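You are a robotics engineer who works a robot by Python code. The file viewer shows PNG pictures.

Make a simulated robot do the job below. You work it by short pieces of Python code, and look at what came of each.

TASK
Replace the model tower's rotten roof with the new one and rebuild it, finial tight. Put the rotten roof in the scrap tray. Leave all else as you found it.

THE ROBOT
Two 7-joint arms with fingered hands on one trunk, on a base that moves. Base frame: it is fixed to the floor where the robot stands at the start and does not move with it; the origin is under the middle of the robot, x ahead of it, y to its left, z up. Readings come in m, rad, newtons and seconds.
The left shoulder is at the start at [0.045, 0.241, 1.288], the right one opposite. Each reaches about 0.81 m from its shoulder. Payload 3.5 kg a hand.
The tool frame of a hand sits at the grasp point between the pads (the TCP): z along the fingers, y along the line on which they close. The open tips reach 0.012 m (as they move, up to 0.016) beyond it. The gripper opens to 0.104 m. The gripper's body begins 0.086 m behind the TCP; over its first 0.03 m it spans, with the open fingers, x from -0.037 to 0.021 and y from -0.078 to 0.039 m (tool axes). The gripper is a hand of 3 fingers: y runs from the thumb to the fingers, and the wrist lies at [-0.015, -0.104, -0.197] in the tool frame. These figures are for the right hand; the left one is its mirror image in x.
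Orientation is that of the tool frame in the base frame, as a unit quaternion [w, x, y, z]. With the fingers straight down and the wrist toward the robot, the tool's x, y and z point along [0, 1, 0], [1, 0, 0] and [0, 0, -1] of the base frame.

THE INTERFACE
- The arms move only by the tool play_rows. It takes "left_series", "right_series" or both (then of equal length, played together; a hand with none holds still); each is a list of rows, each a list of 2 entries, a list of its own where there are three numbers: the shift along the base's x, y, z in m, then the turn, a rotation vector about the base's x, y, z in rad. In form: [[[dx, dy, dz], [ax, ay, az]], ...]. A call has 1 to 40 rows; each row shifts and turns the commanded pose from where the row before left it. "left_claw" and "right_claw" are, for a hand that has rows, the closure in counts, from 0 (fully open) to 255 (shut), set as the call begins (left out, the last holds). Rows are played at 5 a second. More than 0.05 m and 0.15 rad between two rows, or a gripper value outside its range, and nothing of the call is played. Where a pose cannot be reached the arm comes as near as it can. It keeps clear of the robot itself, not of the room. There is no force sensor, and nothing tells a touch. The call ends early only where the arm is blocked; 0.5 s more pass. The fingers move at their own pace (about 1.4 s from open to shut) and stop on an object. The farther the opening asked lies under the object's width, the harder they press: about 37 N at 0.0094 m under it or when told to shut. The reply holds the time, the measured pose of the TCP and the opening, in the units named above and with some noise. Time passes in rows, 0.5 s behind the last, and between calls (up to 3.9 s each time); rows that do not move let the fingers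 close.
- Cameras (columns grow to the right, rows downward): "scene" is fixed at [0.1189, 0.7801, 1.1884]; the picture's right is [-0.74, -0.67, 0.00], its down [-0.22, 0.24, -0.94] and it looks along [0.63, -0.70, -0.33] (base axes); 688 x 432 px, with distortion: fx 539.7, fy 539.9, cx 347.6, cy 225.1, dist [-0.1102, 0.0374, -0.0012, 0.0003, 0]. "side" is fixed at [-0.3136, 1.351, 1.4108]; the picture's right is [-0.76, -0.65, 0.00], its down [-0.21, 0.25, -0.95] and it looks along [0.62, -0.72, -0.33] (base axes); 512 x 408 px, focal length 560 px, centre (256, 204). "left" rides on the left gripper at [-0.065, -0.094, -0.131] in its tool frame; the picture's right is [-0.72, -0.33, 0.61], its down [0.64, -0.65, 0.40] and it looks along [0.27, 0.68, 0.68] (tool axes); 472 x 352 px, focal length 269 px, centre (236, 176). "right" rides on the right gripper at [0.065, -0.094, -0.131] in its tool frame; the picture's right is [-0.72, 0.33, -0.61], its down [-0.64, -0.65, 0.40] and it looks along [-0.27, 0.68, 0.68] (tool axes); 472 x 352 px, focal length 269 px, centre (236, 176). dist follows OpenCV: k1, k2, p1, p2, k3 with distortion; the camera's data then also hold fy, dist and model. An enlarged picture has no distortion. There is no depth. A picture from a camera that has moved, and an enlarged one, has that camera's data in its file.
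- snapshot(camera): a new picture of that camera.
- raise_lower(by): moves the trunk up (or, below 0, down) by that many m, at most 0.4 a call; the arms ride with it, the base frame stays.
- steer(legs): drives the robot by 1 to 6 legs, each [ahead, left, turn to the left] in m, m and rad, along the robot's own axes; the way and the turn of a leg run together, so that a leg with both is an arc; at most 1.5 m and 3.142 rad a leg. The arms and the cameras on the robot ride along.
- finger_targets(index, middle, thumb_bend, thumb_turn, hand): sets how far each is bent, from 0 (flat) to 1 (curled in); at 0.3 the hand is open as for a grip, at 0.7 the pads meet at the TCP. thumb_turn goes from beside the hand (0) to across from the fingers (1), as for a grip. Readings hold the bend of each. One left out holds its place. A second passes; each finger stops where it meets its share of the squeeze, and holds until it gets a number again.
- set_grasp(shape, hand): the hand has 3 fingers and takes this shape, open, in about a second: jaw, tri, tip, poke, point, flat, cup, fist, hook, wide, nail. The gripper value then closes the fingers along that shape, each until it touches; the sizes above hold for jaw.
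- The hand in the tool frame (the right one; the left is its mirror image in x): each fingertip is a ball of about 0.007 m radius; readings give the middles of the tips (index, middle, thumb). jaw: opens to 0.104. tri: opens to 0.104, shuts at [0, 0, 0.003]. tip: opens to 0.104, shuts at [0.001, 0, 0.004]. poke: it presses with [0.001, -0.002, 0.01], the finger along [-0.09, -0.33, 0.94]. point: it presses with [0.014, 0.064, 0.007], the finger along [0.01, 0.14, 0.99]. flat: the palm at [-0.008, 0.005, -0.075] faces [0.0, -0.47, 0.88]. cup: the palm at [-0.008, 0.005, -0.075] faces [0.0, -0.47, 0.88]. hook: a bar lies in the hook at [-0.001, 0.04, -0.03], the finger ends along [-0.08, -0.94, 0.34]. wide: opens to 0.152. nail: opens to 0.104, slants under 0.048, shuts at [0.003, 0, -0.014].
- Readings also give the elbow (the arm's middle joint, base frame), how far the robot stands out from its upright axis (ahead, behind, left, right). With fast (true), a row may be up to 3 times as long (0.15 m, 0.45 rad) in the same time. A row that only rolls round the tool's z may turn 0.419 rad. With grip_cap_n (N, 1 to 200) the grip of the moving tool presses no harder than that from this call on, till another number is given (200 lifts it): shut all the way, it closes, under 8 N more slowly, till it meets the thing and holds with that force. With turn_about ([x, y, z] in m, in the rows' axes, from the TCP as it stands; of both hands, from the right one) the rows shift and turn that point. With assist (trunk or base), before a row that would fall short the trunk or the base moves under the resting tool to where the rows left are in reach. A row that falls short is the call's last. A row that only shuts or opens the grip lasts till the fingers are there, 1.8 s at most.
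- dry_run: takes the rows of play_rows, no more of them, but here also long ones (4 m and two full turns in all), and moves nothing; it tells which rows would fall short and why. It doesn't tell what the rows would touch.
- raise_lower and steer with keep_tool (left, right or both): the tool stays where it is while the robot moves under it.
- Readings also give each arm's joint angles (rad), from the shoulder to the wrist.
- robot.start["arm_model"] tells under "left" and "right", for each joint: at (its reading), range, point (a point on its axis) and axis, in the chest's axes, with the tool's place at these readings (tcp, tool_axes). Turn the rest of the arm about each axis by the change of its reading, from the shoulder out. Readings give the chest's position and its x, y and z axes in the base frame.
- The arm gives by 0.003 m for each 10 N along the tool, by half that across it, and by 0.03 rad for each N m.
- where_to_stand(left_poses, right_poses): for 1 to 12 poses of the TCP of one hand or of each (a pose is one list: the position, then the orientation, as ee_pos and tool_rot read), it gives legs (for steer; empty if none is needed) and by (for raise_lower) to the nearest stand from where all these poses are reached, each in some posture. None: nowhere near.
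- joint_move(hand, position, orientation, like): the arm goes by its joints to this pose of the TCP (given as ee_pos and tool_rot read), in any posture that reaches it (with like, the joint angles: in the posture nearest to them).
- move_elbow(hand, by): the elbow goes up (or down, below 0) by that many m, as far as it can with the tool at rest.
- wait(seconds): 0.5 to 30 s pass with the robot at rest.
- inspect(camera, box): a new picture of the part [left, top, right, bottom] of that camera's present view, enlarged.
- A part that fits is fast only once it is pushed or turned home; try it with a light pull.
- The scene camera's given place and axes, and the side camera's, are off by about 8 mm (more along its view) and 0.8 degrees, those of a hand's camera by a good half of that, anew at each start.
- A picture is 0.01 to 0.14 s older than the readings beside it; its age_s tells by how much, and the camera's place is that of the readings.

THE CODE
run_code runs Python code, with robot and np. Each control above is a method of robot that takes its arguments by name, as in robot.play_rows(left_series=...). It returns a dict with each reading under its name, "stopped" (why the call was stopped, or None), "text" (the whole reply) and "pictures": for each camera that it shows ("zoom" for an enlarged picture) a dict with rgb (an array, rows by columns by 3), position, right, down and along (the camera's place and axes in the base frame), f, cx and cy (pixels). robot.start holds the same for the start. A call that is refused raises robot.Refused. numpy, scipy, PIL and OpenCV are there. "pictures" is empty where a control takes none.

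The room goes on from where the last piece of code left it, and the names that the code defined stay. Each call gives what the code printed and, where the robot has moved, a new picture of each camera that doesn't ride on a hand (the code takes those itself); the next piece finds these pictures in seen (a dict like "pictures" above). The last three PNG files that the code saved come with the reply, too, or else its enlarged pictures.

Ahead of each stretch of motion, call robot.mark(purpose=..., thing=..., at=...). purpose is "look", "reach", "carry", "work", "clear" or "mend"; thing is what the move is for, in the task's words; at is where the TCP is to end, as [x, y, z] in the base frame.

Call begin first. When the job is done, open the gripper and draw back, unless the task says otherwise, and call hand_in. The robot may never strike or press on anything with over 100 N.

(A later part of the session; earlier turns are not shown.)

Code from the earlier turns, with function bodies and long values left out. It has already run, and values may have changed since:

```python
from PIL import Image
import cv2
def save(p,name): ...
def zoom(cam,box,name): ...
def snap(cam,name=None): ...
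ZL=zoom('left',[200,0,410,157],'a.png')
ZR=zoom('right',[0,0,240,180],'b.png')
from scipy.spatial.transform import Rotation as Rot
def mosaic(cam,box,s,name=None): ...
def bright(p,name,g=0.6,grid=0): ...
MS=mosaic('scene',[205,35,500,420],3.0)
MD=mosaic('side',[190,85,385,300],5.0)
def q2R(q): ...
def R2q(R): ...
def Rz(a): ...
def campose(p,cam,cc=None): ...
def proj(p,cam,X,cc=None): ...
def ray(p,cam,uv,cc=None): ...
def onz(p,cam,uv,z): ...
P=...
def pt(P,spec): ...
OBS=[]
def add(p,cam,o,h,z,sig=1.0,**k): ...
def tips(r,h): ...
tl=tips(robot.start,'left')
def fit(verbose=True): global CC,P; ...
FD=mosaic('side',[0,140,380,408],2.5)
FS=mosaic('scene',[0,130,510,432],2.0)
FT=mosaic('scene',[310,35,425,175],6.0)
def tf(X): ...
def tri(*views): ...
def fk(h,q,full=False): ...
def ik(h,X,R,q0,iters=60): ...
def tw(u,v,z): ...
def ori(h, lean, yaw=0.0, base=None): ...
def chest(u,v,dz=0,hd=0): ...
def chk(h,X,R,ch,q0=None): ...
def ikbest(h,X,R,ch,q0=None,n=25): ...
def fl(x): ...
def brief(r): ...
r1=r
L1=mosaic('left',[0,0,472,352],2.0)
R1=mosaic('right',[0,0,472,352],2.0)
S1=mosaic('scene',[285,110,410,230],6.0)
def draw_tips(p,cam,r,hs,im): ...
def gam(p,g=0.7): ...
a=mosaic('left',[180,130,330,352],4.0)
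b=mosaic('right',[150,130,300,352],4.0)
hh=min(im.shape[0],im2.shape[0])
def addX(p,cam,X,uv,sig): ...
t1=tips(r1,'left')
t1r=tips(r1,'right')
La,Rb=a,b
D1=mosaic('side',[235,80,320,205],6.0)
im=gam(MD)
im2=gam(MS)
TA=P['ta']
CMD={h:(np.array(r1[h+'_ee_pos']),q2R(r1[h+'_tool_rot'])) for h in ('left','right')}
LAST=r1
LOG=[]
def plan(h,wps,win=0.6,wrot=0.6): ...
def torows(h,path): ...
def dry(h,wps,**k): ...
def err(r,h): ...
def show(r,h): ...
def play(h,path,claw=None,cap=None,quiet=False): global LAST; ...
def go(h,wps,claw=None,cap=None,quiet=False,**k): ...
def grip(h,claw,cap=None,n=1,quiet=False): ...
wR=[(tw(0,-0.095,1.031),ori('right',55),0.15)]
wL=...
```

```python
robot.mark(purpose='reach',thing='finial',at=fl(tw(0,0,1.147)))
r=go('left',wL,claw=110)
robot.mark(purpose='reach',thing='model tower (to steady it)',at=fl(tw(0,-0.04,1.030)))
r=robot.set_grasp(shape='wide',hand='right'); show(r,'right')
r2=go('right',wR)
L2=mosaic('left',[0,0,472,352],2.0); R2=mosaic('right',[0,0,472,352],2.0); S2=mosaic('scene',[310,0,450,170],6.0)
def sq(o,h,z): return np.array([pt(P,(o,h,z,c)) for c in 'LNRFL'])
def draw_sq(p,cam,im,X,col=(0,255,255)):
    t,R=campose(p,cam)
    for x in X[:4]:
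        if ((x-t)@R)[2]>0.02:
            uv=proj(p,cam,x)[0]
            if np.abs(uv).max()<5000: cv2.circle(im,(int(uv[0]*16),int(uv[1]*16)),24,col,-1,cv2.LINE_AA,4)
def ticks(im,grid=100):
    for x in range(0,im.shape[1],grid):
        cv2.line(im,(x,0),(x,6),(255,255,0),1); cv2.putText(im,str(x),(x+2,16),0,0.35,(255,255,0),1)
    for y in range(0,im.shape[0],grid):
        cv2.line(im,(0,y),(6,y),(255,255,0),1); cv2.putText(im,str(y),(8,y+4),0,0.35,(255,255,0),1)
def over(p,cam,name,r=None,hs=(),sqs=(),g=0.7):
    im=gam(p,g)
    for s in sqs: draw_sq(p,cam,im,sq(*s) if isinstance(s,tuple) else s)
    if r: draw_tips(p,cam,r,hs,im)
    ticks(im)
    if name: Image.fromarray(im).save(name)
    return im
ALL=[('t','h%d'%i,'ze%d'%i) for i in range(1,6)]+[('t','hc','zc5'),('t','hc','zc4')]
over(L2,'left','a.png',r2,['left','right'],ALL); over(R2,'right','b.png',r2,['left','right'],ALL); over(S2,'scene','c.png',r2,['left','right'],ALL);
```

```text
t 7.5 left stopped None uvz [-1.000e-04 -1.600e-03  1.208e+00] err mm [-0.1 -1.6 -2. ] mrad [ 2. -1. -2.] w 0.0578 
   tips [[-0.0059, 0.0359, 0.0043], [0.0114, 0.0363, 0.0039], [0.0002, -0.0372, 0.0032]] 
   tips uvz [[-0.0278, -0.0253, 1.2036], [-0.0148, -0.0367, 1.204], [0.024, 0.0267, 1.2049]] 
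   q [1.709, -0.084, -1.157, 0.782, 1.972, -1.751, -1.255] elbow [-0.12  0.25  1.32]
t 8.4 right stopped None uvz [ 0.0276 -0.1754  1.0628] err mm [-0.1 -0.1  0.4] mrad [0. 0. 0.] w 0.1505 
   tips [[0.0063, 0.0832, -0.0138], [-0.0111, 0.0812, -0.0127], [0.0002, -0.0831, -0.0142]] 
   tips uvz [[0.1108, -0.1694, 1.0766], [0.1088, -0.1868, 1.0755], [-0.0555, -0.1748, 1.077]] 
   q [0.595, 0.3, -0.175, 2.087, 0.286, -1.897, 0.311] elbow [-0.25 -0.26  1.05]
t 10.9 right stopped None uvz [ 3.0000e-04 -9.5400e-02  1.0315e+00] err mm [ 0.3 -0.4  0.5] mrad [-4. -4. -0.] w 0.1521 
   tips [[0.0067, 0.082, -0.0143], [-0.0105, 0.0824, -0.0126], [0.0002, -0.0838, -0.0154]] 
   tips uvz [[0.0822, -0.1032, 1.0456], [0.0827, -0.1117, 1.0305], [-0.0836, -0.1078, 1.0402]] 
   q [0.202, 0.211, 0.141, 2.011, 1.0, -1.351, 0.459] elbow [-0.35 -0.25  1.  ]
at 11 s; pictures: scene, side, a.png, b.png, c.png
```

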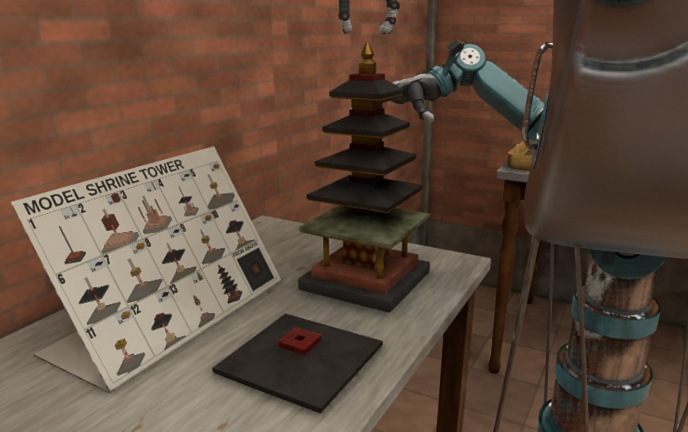

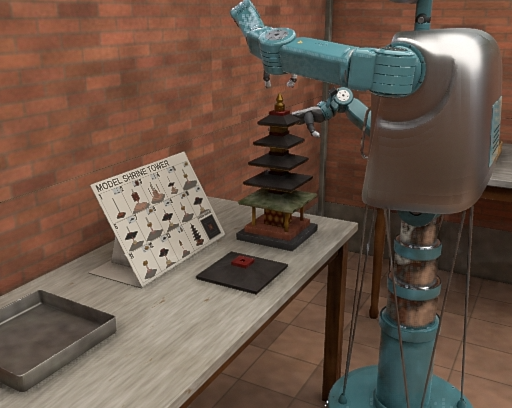

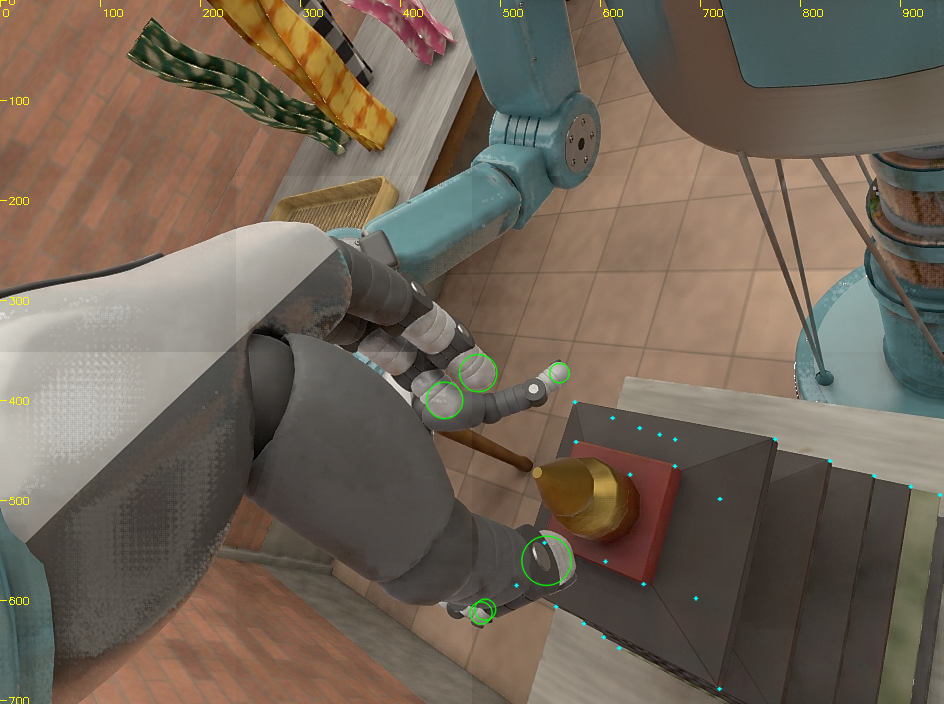

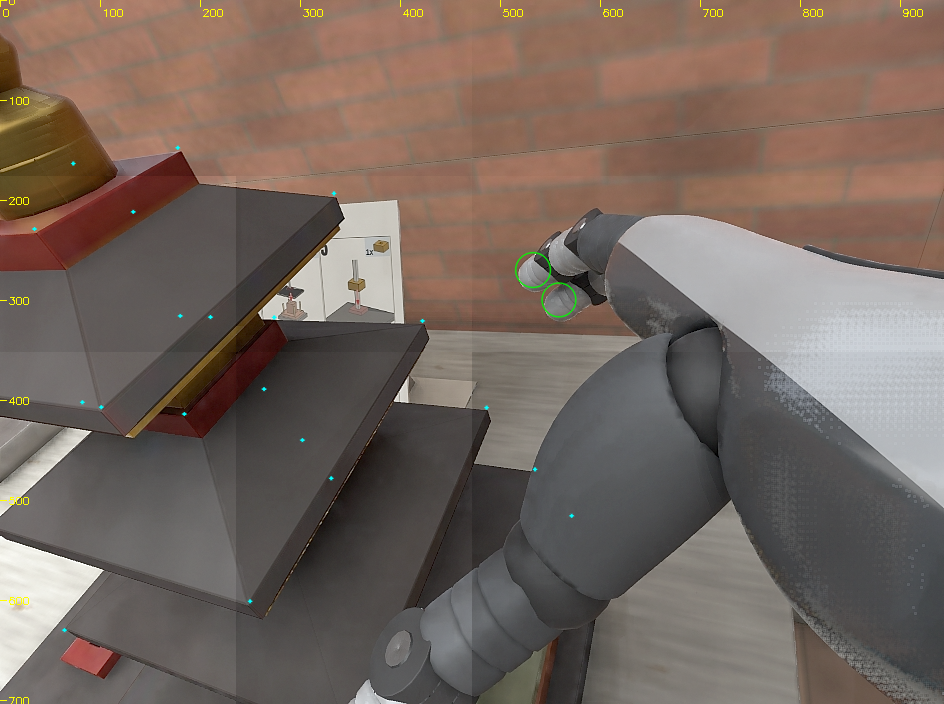

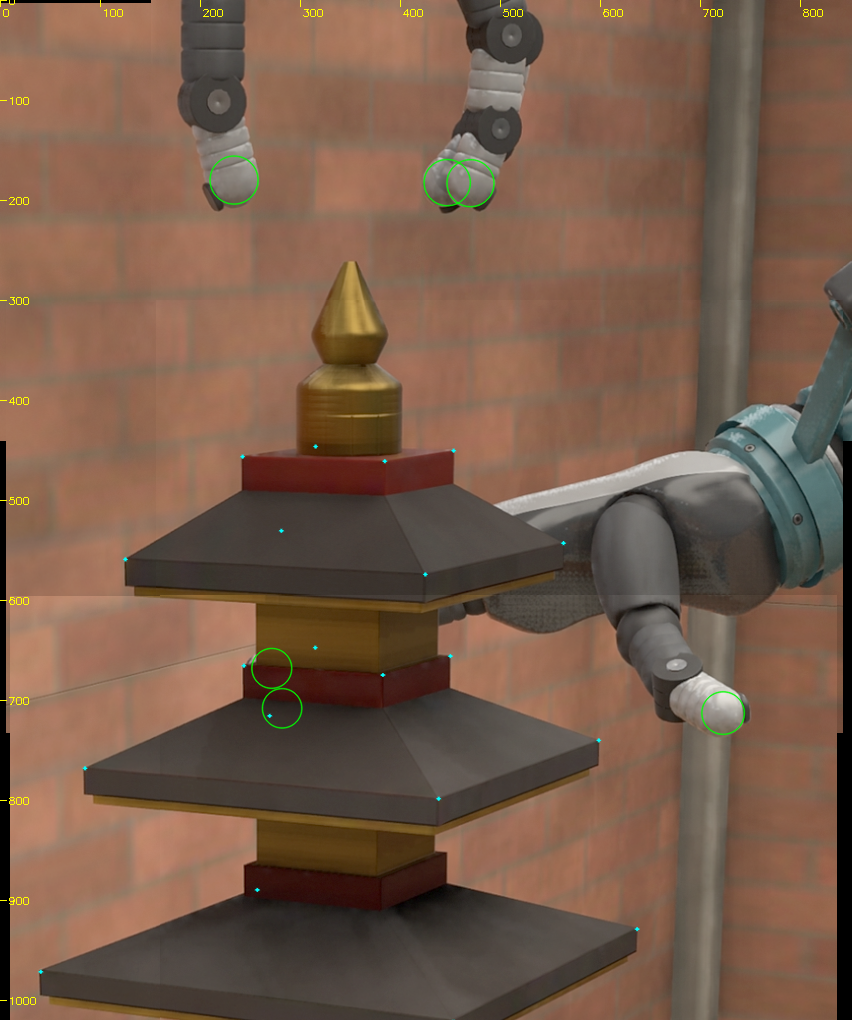

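```python
show(r2,'left')
add(L2,'left','t','hc','zc5',1.5,R=(577,443),N=(677,467),L=(646,583))
add(L2,'left','t','h5','ze5',1.5,R=(575,402),N=(774,438),L=(720,688))
add(L2,'left','t',None,'zf',1.5,C=(537,473))
add(R2,'right','t','hc','zc5',1.5,F=(181,152),R=(38,235))
add(R2,'right','t','h5','ze5',1.5,F=(335,197),R=(104,411))
add(R2,'right','t','h4','ze4',1.5,F=(423,323),R=(251,603))
add(R2,'right','t','h3','ze3',1.5,F=(488,410))
t2=tips(r2,'left'); t2r=tips(r2,'right')
addX(S2,'scene',t2[2],(233,182),3); addX(S2,'scene',t2[1],(469,184),3); addX(S2,'scene',t2r[2],(723,710),3)
addX(L2,'left',t2r[2],(559,371),2); addX(R2,'right',t2r[0],(534,272),3); addX(R2,'right',t2r[1],(560,302),3)
fit(); TA=P['ta']; T0=np.array([P['tx'],P['ty'],0])
a=mosaic('left',[245,195,400,350],6.0); over(a,'left','a.png',r2,['left'],ALL,0.6);
```

```text
t 10.9 left stopped None uvz [ 2.0000e-04 -1.2000e-03  1.2082e+00] err mm [ 0.2 -1.2 -1.8] mrad [3. 1. 0.] w 0.0578 
   tips [[-0.0059, 0.0359, 0.0043], [0.0114, 0.0363, 0.0039], [0.0002, -0.0372, 0.0032]] 
   tips uvz [[-0.0274, -0.0249, 1.2039], [-0.0144, -0.0363, 1.2042], [0.0242, 0.0272, 1.2051]] 
   q [1.71, -0.084, -1.155, 0.782, 1.972, -1.754, -1.253] elbow [-0.12  0.25  1.32]
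tx=0.7405(0.3) ty=0.0109(0.2) ta=0.2163(1.5) nx=0.6379(0.4) ny=0.2954(0.5) na=0.2148(1.9) zt=0.7214(0.8) hg=0.0988(0.4) hr=0.0796(0.2) zr=0.7639(0.6) hc=0.0238(0.1) zf=1.1821(0.4) zne=0.7300(0.7) znc=0.7595(0.6) hh=0.0066(0.2) zg=0.7429(1.0) h1=0.0946(0.2) ze1=0.8503(0.5) zc1=0.9300(1000.0) h2=0.0826(0.2) ze2=0.9117(0.5) zc2=0.9420(1.0) h3=0.0708(0.2) ze3=0.9736(0.4) zc3=1.0034(0.5) h4=0.0597(0.2) ze4=1.0360(0.3) zc4=1.0647(0.4) h5=0.0498(0.1) ze5=1.0978(0.3) zc5=1.1263(0.3) zb5=1.1167(0.4) zs5=1.0800(1000.0) hs=0.0209(0.3) zeb5=1.0901(0.4) zb4=1.0546(0.5) zf1=1.1400(1000.0) c1x=1.2230(3.1) c1y=-0.1275(2.1) c1a=0.0000(1000.0) c2x=0.6000(1000.0) c2y=-0.2500(1000.0) c2a=0.0000(1000.0) c3x=0.8677(2.0) c3y=0.1282(1.1) c3a=-0.0000(1000.0) zc_=0.7243(1.8)
scene [ 0.0047 -0.0058 -0.0057 -0.0086  0.0104  0.0112]
side [ 0.0054  0.     -0.0011  0.0019 -0.002   0.0006]
left [-0.0037 -0.0009 -0.0042 -0.0034 -0.0006 -0.0007]
right [-0.0021  0.0007 -0.0017 -0.0021  0.0179  0.0012]
rms 0.7914551494230951
76 side ('n', 'hc', 'znc', 'F') [246. 852.] [ 4.3 -0. ]
94 right ('t', 'h3', 'ze3', 'R') [274.  78.] [ 4.1 -0.3]
176 scene [ 0.73414297 -0.0281347   1.20421928] [469. 184.] [-21.   -3.7]
at 11 s; pictures: a.png
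```

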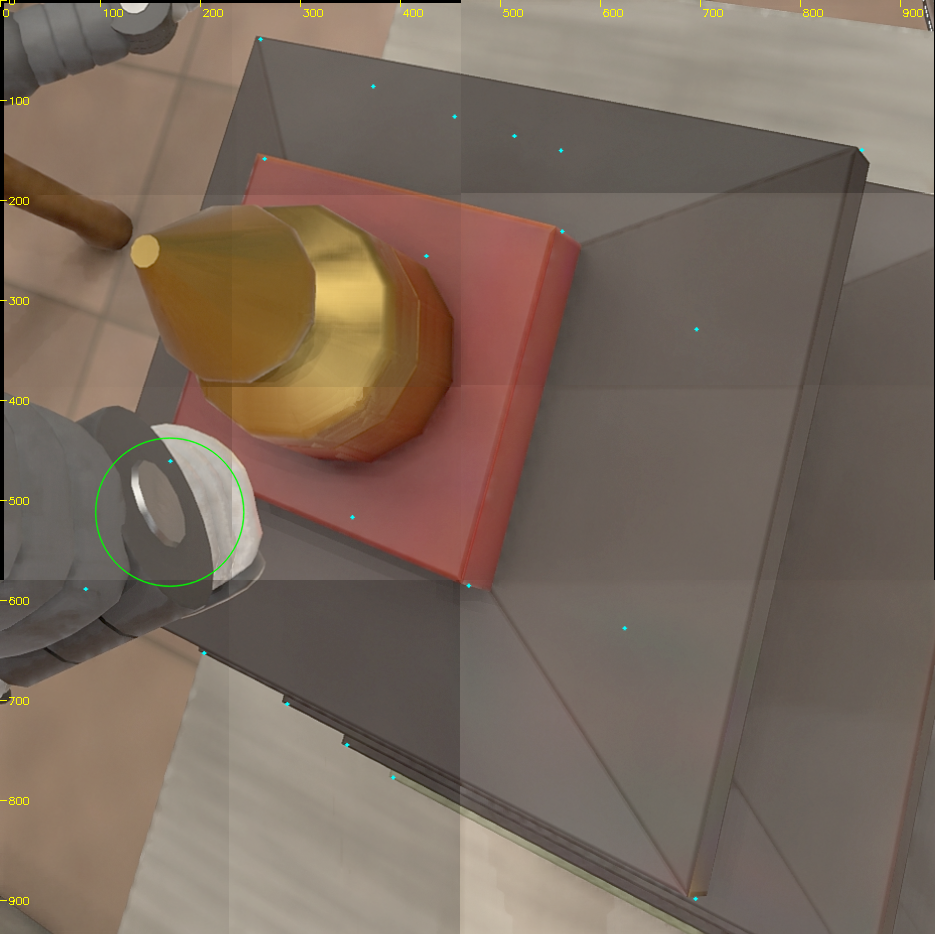

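```python
OBS[176]=(S2,'scene',t2[0],np.array([469.,184.]),3)
fit(False); TA=P['ta']; T0=np.array([P['tx'],P['ty'],0]); print(T0,TA)
robot.mark(purpose='reach',thing='model tower (to steady it)',at=fl(tw(0,-0.04,1.0285)))
r=go('right',[(tw(0,-0.04,1.0282),ori('right',55),0.08)],claw=20)
r=grip('right',64,n=3)
robot.mark(purpose='reach',thing='finial',at=fl(tw(0,0,1.143)))
r3=go('left',[(tw(0,0.001,1.1446),ori('left',0,-130),0.08)])
R3=mosaic('right',[0,0,472,352],2.0); S3=mosaic('scene',[310,30,450,170],6.0)
over(R3,'right','b.png',r3,['left','right'],ALL); over(S3,'scene','c.png',r3,['left','right'],ALL);
```

```text
[0.74027979 0.01082002 0.        ] 0.2158928673559466
t 13.0 right stopped None uvz [ 1.0000e-04 -3.9600e-02  1.0291e+00] err mm [0.1 0.4 0.9] mrad [-7. -2.  1.] w 0.1408 
   tips [[0.0059, 0.0755, -0.009], [-0.0119, 0.0768, -0.0079], [0.0012, -0.0788, -0.0104]] 
   tips uvz [[0.0756, -0.0434, 1.0393], [0.077, -0.0528, 1.0241], [-0.0787, -0.0475, 1.0359]] 
   q [0.206, 0.232, -0.063, 2.046, 0.885, -1.222, 0.607] elbow [-0.35 -0.25  1.  ]
t 14.6 right stopped None uvz [-1.0000e-04 -4.0000e-02  1.0292e+00] err mm [-0.1 -0.   1. ] mrad [-7. -1. -1.] w 0.1233 
   tips [[0.0056, 0.0646, -0.0019], [-0.0109, 0.064, -0.0007], [0.0002, -0.0667, -0.0031]] 
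   tips uvz [[0.0645, -0.0384, 1.0349], [0.0639, -0.047, 1.0208], [-0.0668, -0.0424, 1.0311]] 
   q [0.204, 0.232, -0.061, 2.047, 0.883, -1.222, 0.607] elbow [-0.35 -0.25  1.  ]
t 16.7 left stopped None uvz [1.0000e-04 4.0000e-04 1.1446e+00] err mm [ 0.1 -0.6 -0. ] mrad [ 2. -1. -0.] w 0.0578 
   tips [[-0.0059, 0.0359, 0.0043], [0.0114, 0.0363, 0.0039], [0.0002, -0.0372, 0.0032]] 
   tips uvz [[-0.0275, -0.0233, 1.1402], [-0.0145, -0.0348, 1.1406], [0.0242, 0.0287, 1.1415]] 
   q [1.635, -0.012, -1.326, 0.901, 2.042, -1.6, -1.297] elbow [-0.12  0.27  1.29]
at 17 s; pictures: scene, side, b.png, c.png
```

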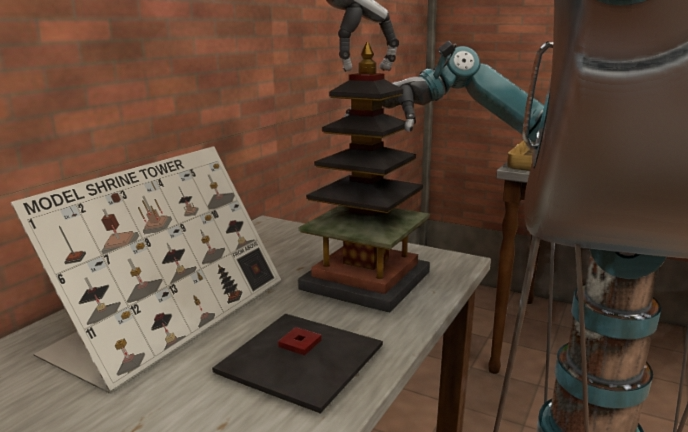

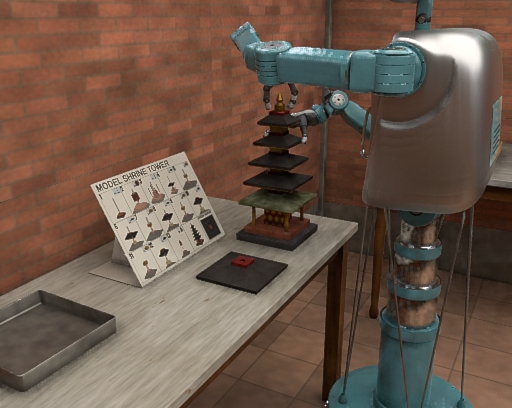

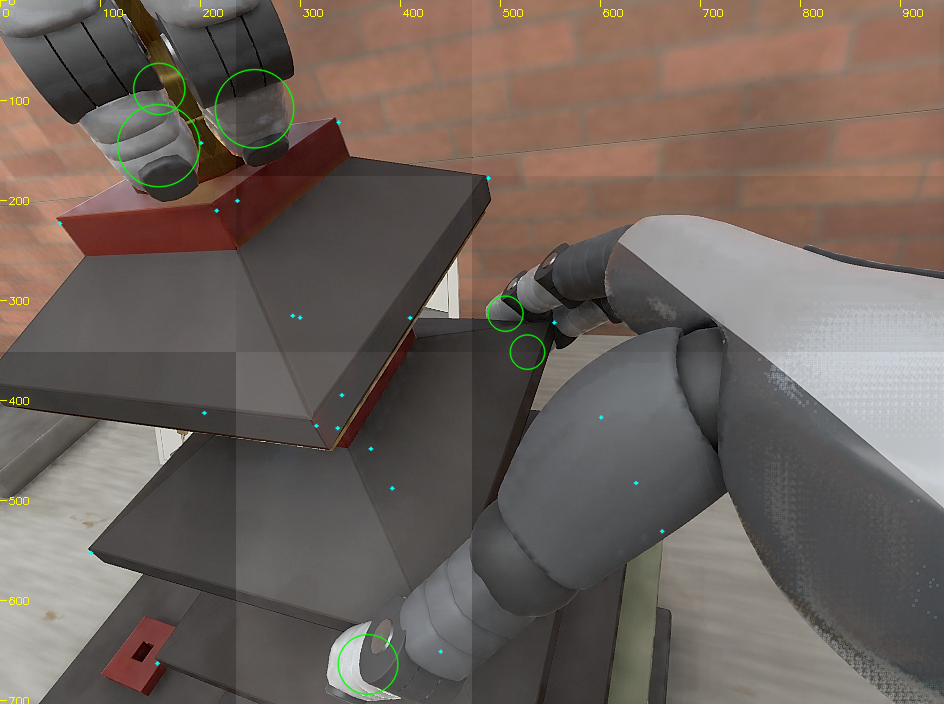

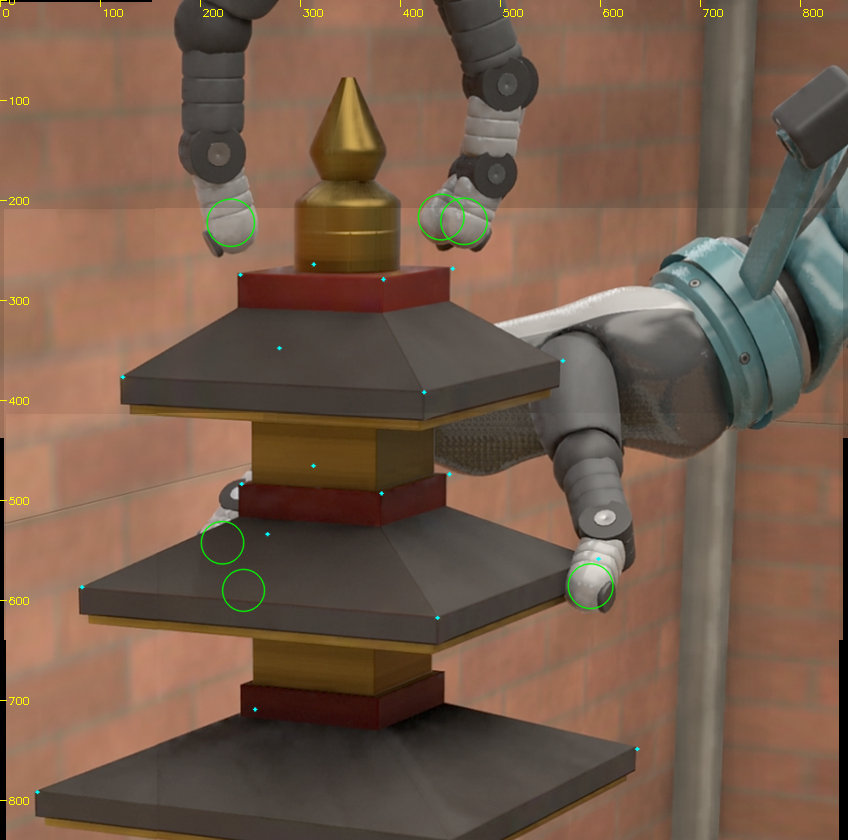

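```python
r=go('left',[(tw(0.0004,0.0014,1.1428),None,0.02)],claw=255,win=0.2)
r=grip('left',255,n=2)
La0=mosaic('left',[200,130,360,290],4.0)
robot.mark(purpose='work',thing='finial (unscrew)',at=fl(CMD['left'][0]))
r=go('left',[(CMD['left'][0],ori('left',0,-105),0.1,0.5)],win=0.4); show(r,'right')
La1=mosaic('left',[200,130,360,290],4.0)
Image.fromarray(np.hstack([gam(La0)[:630],gam(La1)[:630]])).save('a.png')
S4=mosaic('scene',[310,30,450,170],6.0); over(S4,'scene','c.png',r,['left','right'],ALL);
R4=mosaic('right',[0,0,236,176],4.0); over(R4,'right','b.png',r,['left','right'],ALL);
```

```text
t 19.1 left stopped None uvz [-5.0000e-04 -1.0000e-03  1.1422e+00] err mm [-0.9 -2.4 -0.6] mrad [ 4. -2. -0.] w 0.019 
   tips [[-0.0077, 0.0183, 0.0037], [0.0111, 0.0171, 0.0047], [-0.0017, -0.0204, 0.003]] 
   tips uvz [[-0.0182, -0.0101, 1.1384], [-0.003, -0.0213, 1.1374], [0.0113, 0.0157, 1.1393]] 
   q [1.634, -0.012, -1.326, 0.902, 2.039, -1.597, -1.295] elbow [-0.12  0.27  1.29]
t 20.0 left stopped None uvz [-4.0000e-04 -1.1000e-03  1.1423e+00] err mm [-0.8 -2.5 -0.5] mrad [ 4. -2. -0.] w 0.019 
   tips [[-0.0077, 0.0183, 0.0037], [0.0111, 0.0171, 0.0047], [-0.0017, -0.0204, 0.003]] 
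   tips uvz [[-0.0181, -0.0101, 1.1385], [-0.0029, -0.0213, 1.1375], [0.0114, 0.0157, 1.1394]] 
   q [1.634, -0.012, -1.326, 0.902, 2.039, -1.597, -1.295] elbow [-0.12  0.27  1.29]
t 21.7 left stopped None uvz [-0.0013  0.0015  1.1422] err mm [-1.7  0.1 -0.6] mrad [ 7. -4. -0.] w 0.0187 
   tips [[-0.0076, 0.0186, 0.0038], [0.0106, 0.018, 0.0035], [0.0019, -0.0196, 0.0029]] 
   tips uvz [[-0.0134, -0.0145, 1.1382], [0.0043, -0.0186, 1.1386], [0.0056, 0.02, 1.1395]] 
   q [1.635, 0.176, -1.377, 1.262, 1.941, -1.281, -0.771] elbow [-0.11  0.32  1.29]
t 21.7 right stopped None uvz [-3.0000e-04 -4.0100e-02  1.0292e+00] err mm [-0.3 -0.1  1. ] mrad [-4. -8.  0.] w 0.1178 
   tips [[0.006, 0.0663, -0.0026], [-0.0108, 0.0611, 0.0012], [0.0004, -0.0643, -0.0016]] 
   tips uvz [[0.066, -0.0387, 1.0361], [0.0609, -0.0453, 1.0202], [-0.0646, -0.0412, 1.0299]] 
   q [0.204, 0.239, -0.066, 2.046, 0.888, -1.21, 0.607] elbow [-0.35 -0.25  1.  ]
at 22 s; pictures: scene, side, a.png, c.png, b.png
```

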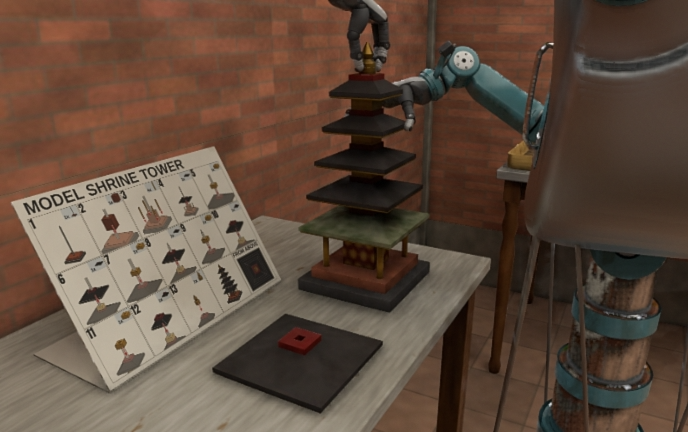

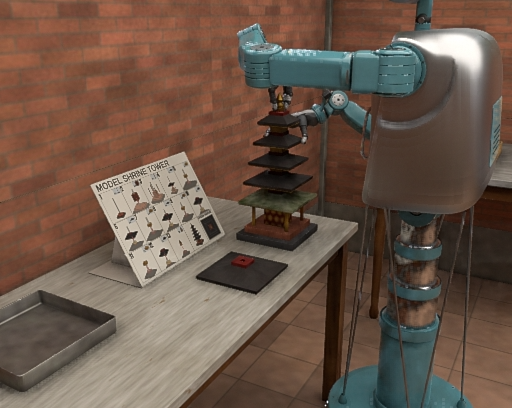

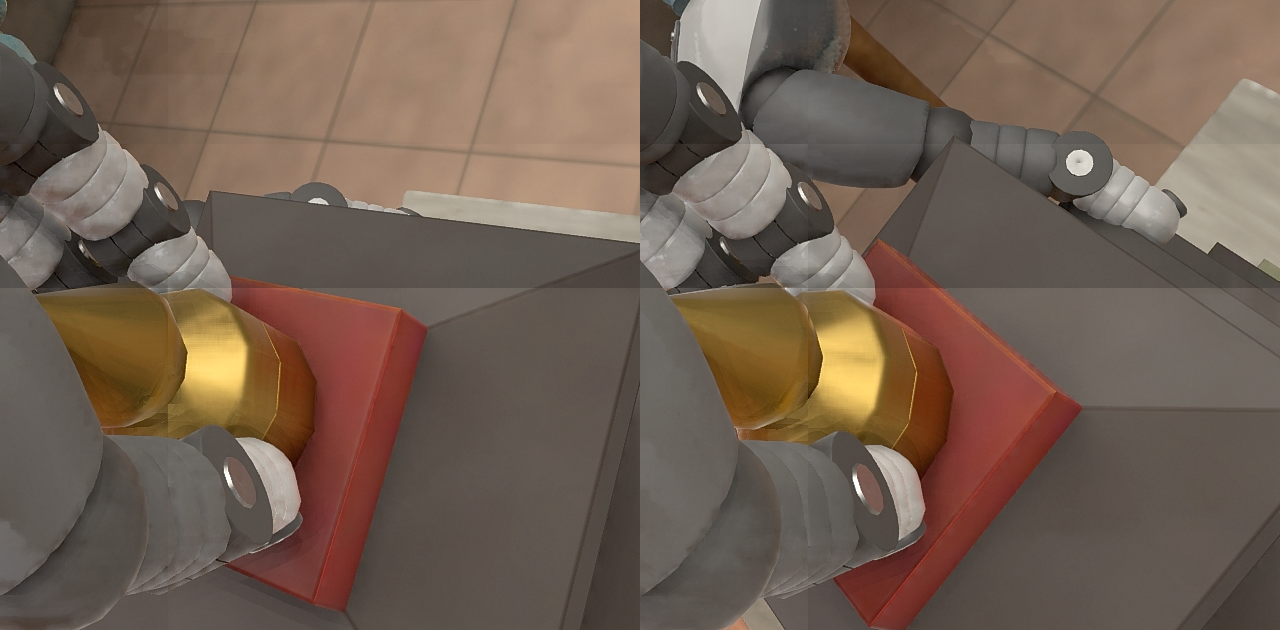

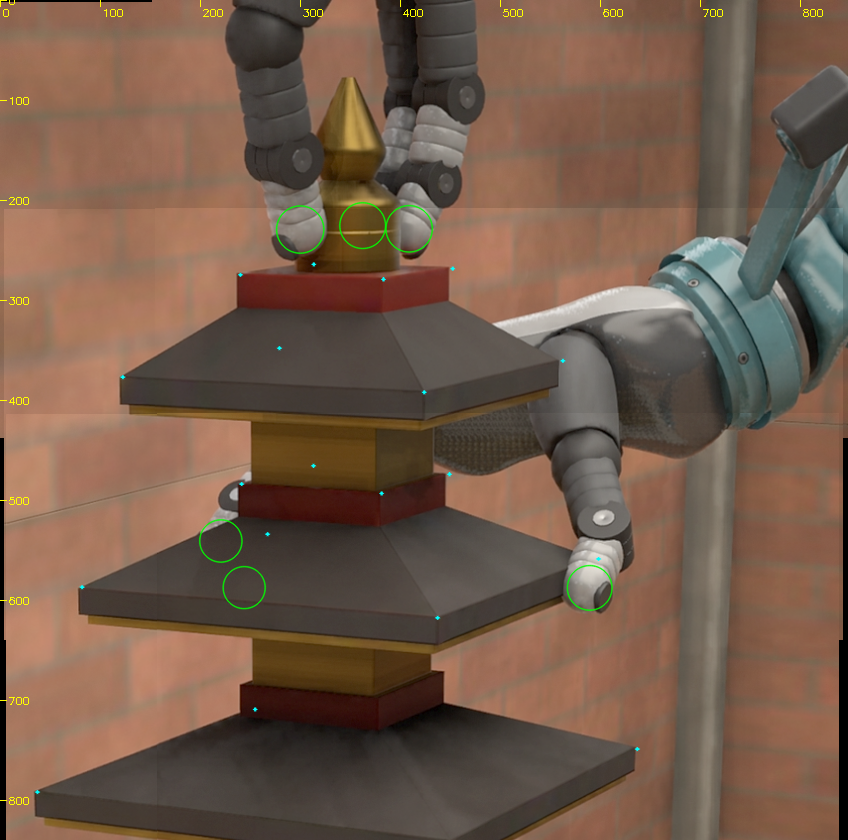

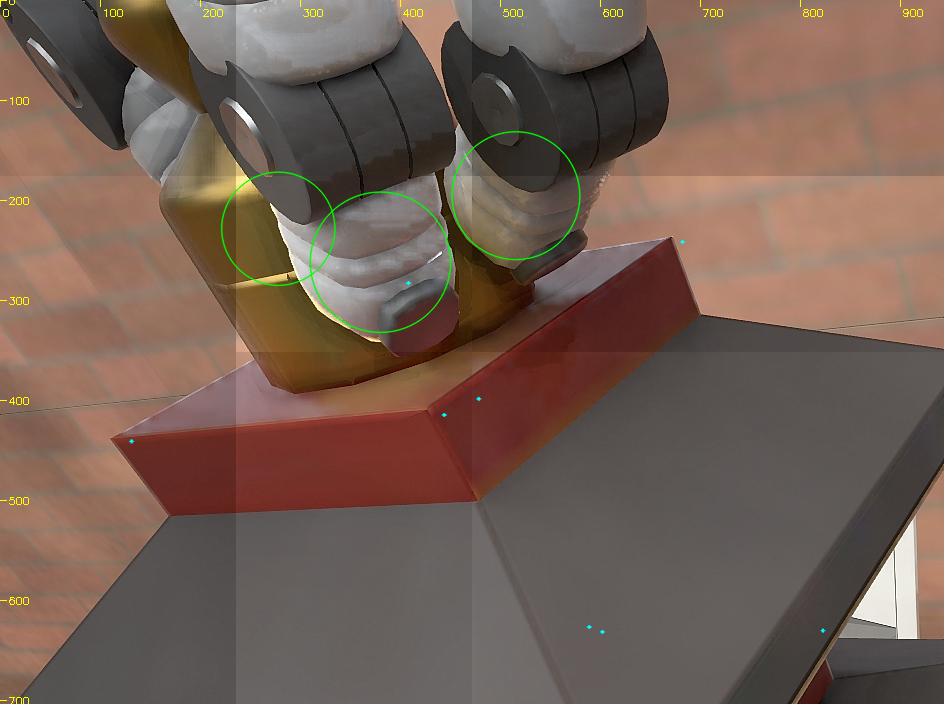

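```python
def spin(h,yaw0,yaw1,dz=0.0,w=1.3,claw=None,cap=None,quiet=False,dxy=(0,0)):
    X=CMD[h][0]; n=int(np.ceil(abs(yaw1-yaw0)/60)); d=Rz(TA)@np.array([dxy[0],dxy[1],dz])
    wps=[(X+d*(i+1)/n,ori(h,0,yaw0+(yaw1-yaw0)*(i+1)/n),0.1,w) for i in range(n)]
    return go(h,wps,claw=claw,cap=cap,quiet=quiet,win=0.4)
try:
    r=spin('left',-105,30,dz=0.0006)
except robot.Refused as e: print(e)
show(LAST,'right')
def top_views(r):
    global La1,S4,R4
    La1=mosaic('left',[200,130,360,290],4.0); over(La1,'left','a.png')
    S4=mosaic('scene',[310,30,424,100],6.0); over(S4,'scene','c.png',None,[],ALL)
    R4=mosaic('right',[0,0,236,130],4.0); over(R4,'right','b.png',None,[],ALL)
top_views(LAST)
```

```text
t 24.8 left stopped None uvz [2.000e-04 2.200e-03 1.142e+00] err mm [-0.2  0.8 -1.4] mrad [-1.  6.  2.] w 0.018 
   tips [[-0.0076, 0.0186, 0.0038], [0.0112, 0.0151, 0.0035], [-0.0032, -0.0189, 0.0028]] 
   tips uvz [[0.0201, 0.0049, 1.1381], [0.0076, 0.0194, 1.1384], [-0.0146, -0.0101, 1.1393]] 
   q [1.897, -0.106, -1.665, 1.477, 1.276, -1.792, 2.053] elbow [-0.13  0.24  1.36]
t 24.8 right stopped None uvz [ 2.00e-04 -3.98e-02  1.03e+00] err mm [0.2 0.2 1.8] mrad [-4. -4. -1.] w 0.1166 
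   tips [[0.006, 0.0663, -0.0026], [-0.0108, 0.0611, 0.0012], [0.0011, -0.0643, -0.0014]] 
   tips uvz [[0.0665, -0.0385, 1.0367], [0.0613, -0.0451, 1.0208], [-0.0641, -0.0402, 1.0314]] 
   q [0.208, 0.239, -0.066, 2.049, 0.888, -1.215, 0.613] elbow [-0.35 -0.25  1.  ]
at 25 s; pictures: scene, side, a.png, c.png, b.png
```

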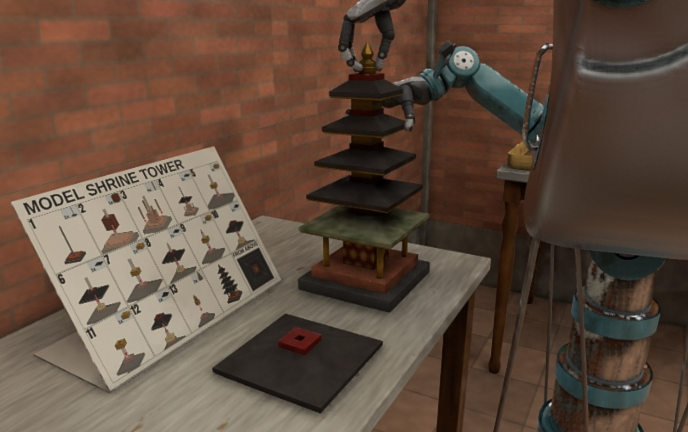

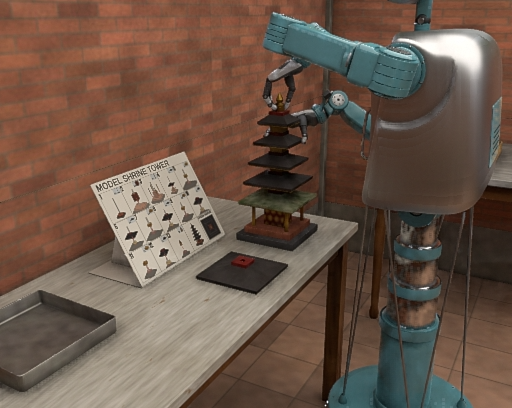

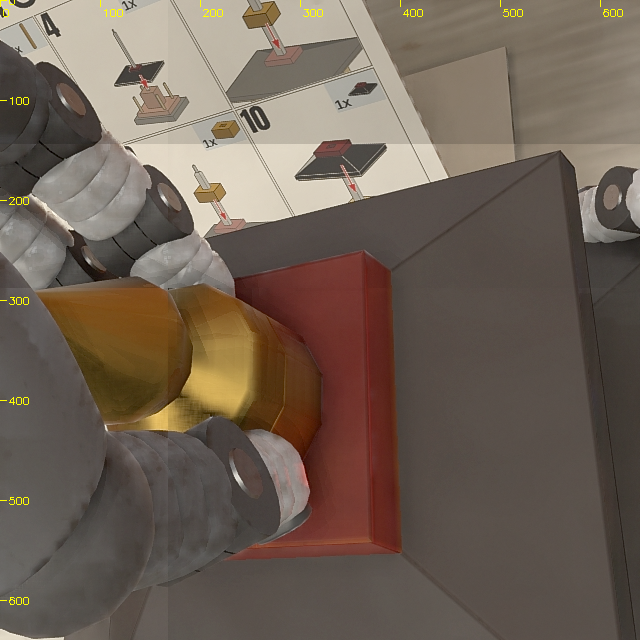

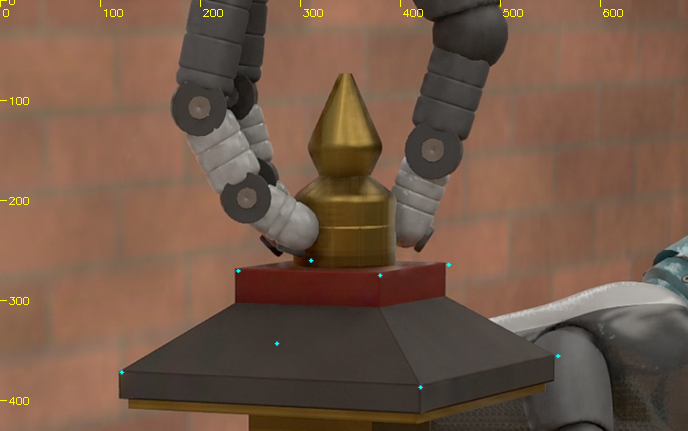

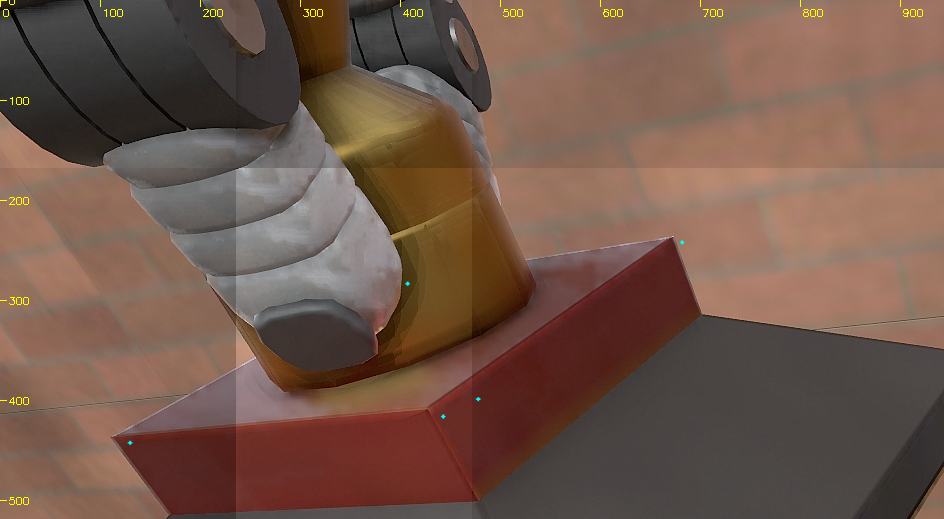

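```python
def warp_to(p,q):
    k=q['f']/p['f']; M=np.array([[k,0,q['cx']-k*p['cx']],[0,k,q['cy']-k*p['cy']]])
    return cv2.warpAffine(p['rgb'],M,(q['rgb'].shape[1],q['rgb'].shape[0]),flags=cv2.INTER_CUBIC)
def shift(A,B,box,m=12,mask=None):
    x0,y0,x1,y1=box; a=A[y0:y1,x0:x1].astype(np.float32); b=B[max(0,y0-m):y1+m,max(0,x0-m):x1+m].astype(np.float32)
    c=cv2.matchTemplate(b,a,cv2.TM_CCOEFF_NORMED); j,i=np.unravel_index(c.argmax(),c.shape)
    def sub(v): return 0 if len(v)<3 else 0.5*(v[0]-v[2])/(v[0]-2*v[1]+v[2])
    return np.round([i+sub(c[j,max(0,i-1):i+2])-min(m,x0),j+sub(c[max(0,j-1):j+2,i])-min(m,y0),c.max()],2)
A=FT['rgb']
for n,p in (('S2',S2),('S3',S3),('now',S4)):
    B=warp_to(p,FT); print(n,'tip',shift(A,B,(320,30,380,90)),'bulb',shift(A,B,(305,60,392,160)),'eave',shift(A,B,(110,320,260,395)),'cap',shift(A,B,(350,245,440,290)))
Image.fromarray(np.hstack([gam(FT)[20:300,220:480],gam({'rgb':warp_to(S4,FT)})[20:300,220:480]])).resize((1300,700),Image.BICUBIC).save('a.png')
```

```text
S2 tip [-0.15  0.78  0.88] bulb [ 0.09 -0.22  0.93] eave [-0.07 -0.35  0.95] cap [0.29 0.07 0.98]
S3 tip [-0.14  1.88  0.79] bulb [-0.08 -0.05  0.89] eave [-1.44 -0.15  0.97] cap [-1.22 -0.03  0.97]
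now tip [-0.27  3.83  0.63] bulb [-0.15 -1.35  0.86] eave [-1.71 -0.8   0.98] cap [-0.76 -1.03  0.96]
at 25 s; pictures: a.png
```

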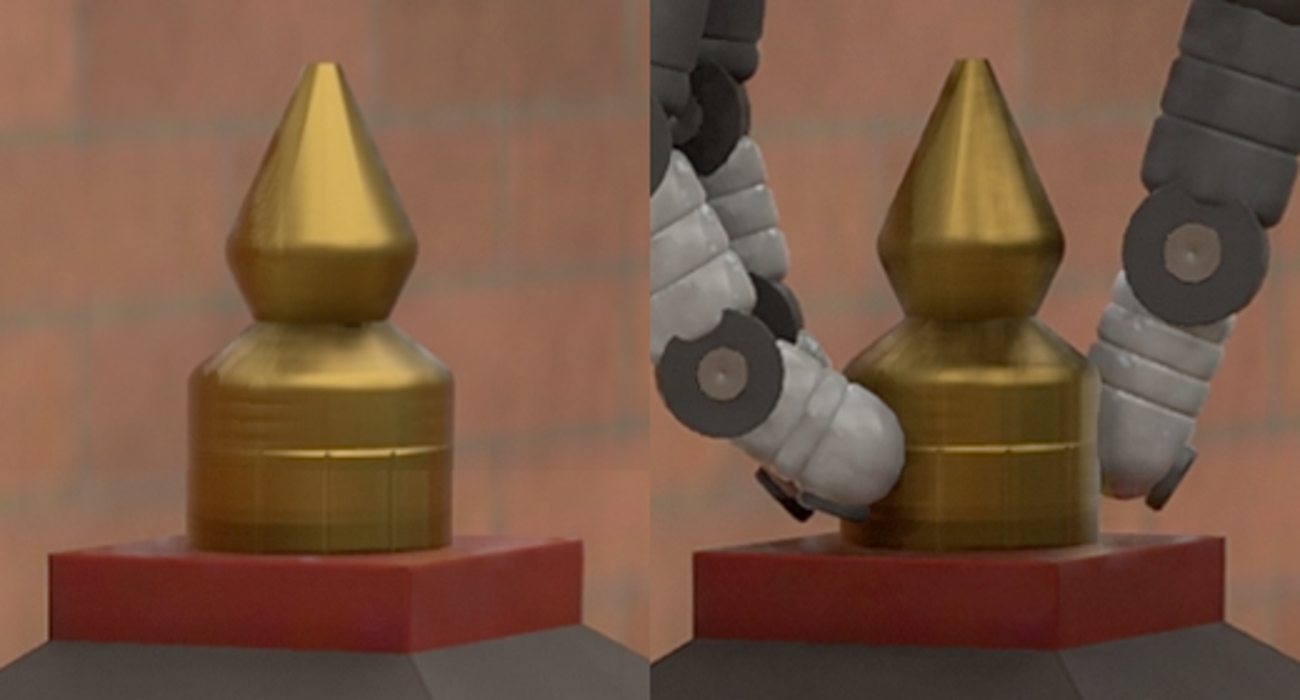

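```python
robot.mark(purpose='work',thing='finial (light pull)',at=fl(CMD['left'][0]+[0,0,0.003]))
r=go('left',[(CMD['left'][0]+[0,0,0.003],None,0.01)],win=0.2); show(r,'right')
top_views(r)
def cmp_top():
    B=warp_to(S4,FT); A=FT['rgb']; print('bulb',shift(A,B,(305,60,392,160),25),'eave',shift(A,B,(110,320,260,395)),'cap',shift(A,B,(350,245,440,290)))
cmp_top()
```

```text
t 25.8 left stopped None uvz [4.0000e-04 2.2000e-03 1.1424e+00] err mm [ 0.   0.8 -4. ] mrad [-3.  2.  2.] w 0.0181 
   tips [[-0.0071, 0.0177, 0.0037], [0.0098, 0.0151, 0.0032], [-0.0032, -0.0188, 0.002]] 
   tips uvz [[0.0193, 0.005, 1.1386], [0.0086, 0.0183, 1.1391], [-0.0143, -0.01, 1.1405]] 
   q [1.897, -0.103, -1.665, 1.484, 1.274, -1.792, 2.056] elbow [-0.13  0.24  1.36]
t 25.8 right stopped None uvz [ 7.0000e-04 -3.9600e-02  1.0299e+00] err mm [0.7 0.4 1.7] mrad [-4. -4. -1.] w 0.1175 
   tips [[0.006, 0.0654, -0.0013], [-0.0108, 0.0611, 0.0012], [0.001, -0.0654, -0.0016]] 
   tips uvz [[0.066, -0.0373, 1.0358], [0.0618, -0.0449, 1.0207], [-0.0648, -0.0402, 1.0314]] 
   q [0.208, 0.239, -0.066, 2.051, 0.887, -1.215, 0.613] elbow [-0.35 -0.25  1.  ]
bulb [-0.15 -1.34  0.86] eave [-1.29 -0.72  0.98] cap [-0.63 -1.12  0.97]
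at 26 s; pictures: scene, side, a.png, c.png, b.png
```

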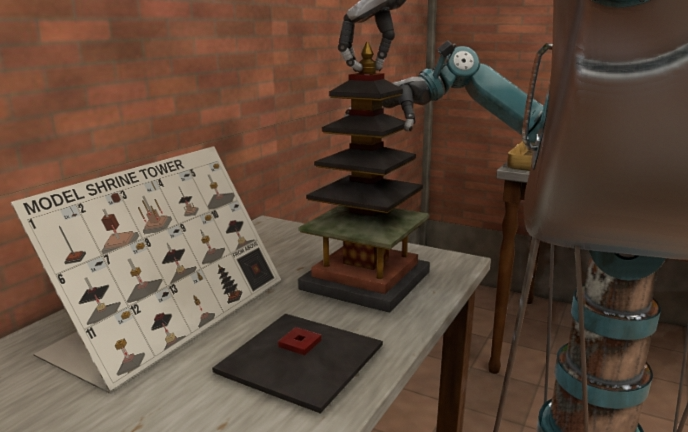

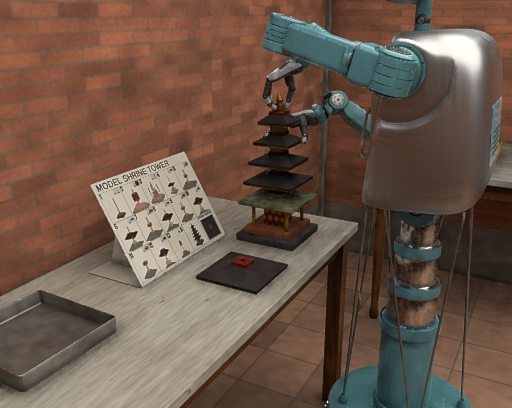

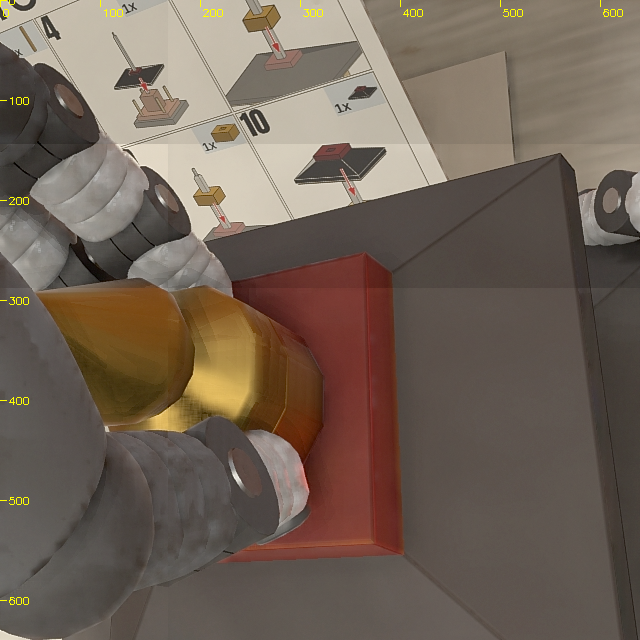

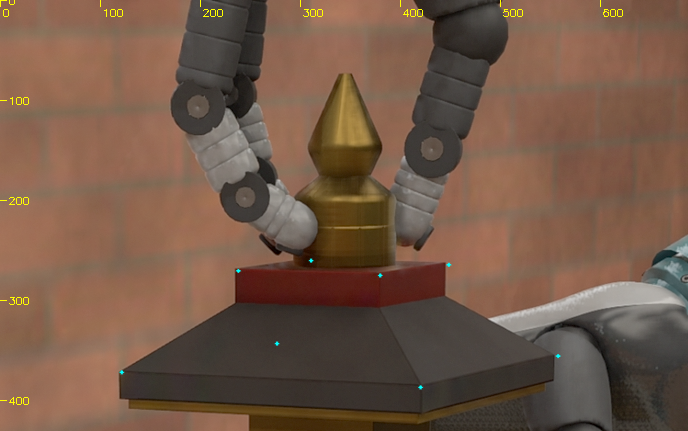

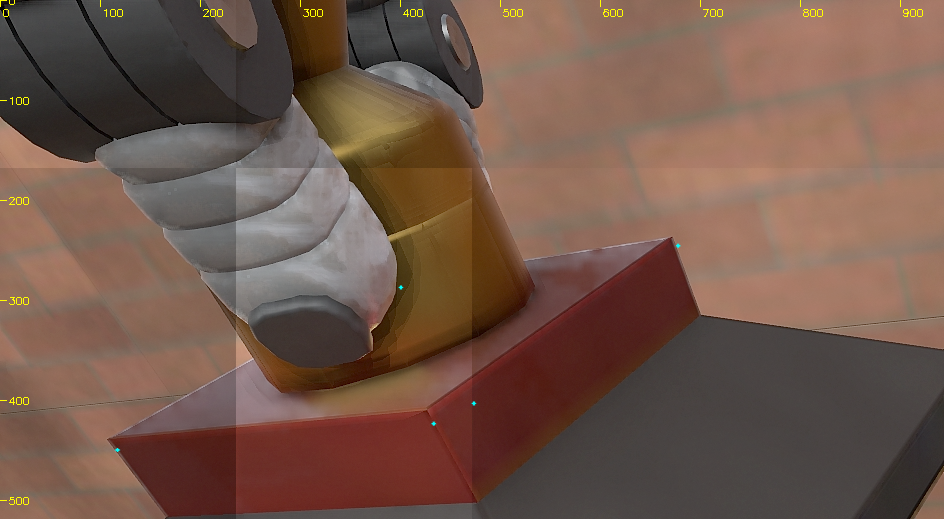

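```python
N=mosaic('scene',[205,35,500,420],3.0); B=warp_to(N,MS); A=MS['rgb']
for n,b in (('bulb',(465,20,520,80)),('r5',(372,160,450,205)),('r4',(350,262,430,305)),('r3',(328,362,420,410)),('r3R',(570,340,645,395)),('r2',(305,460,400,510)),('r1',(283,555,380,610)),('r1R',(600,520,685,580)),('baseL',(280,690,380,785)),('baseN',(510,730,600,835)),('baseR',(610,640,690,730)),('new',(215,865,365,960))): print(n,shift(A,B,b))
p=mosaic('scene',[165,285,225,345],6.0); Image.fromarray(gam(p,0.8)).resize((1376,864),Image.BICUBIC).crop((0,0,800,700)).save('a.png')
p=mosaic('left',[200,60,330,200],6.0); over(p,'left','b.png')
```

```text
bulb [-0.25 -0.68  0.84]
r5 [-0.84 -0.24  0.98]
r4 [-0.86  0.07  0.99]
r3 [-0.6   0.05  1.  ]
r3R [-0.98 -0.43  0.93]
r2 [-0.41  0.18  0.99]
r1 [-0.39  0.23  0.99]
r1R [-0.55 -0.15  0.96]
baseL [-0.03  0.07  1.  ]
baseN [-0.15  0.03  0.99]
baseR [ 0.05 -0.02  0.99]
new [-0.    0.04  0.99]
at 26 s; pictures: a.png, b.png
```

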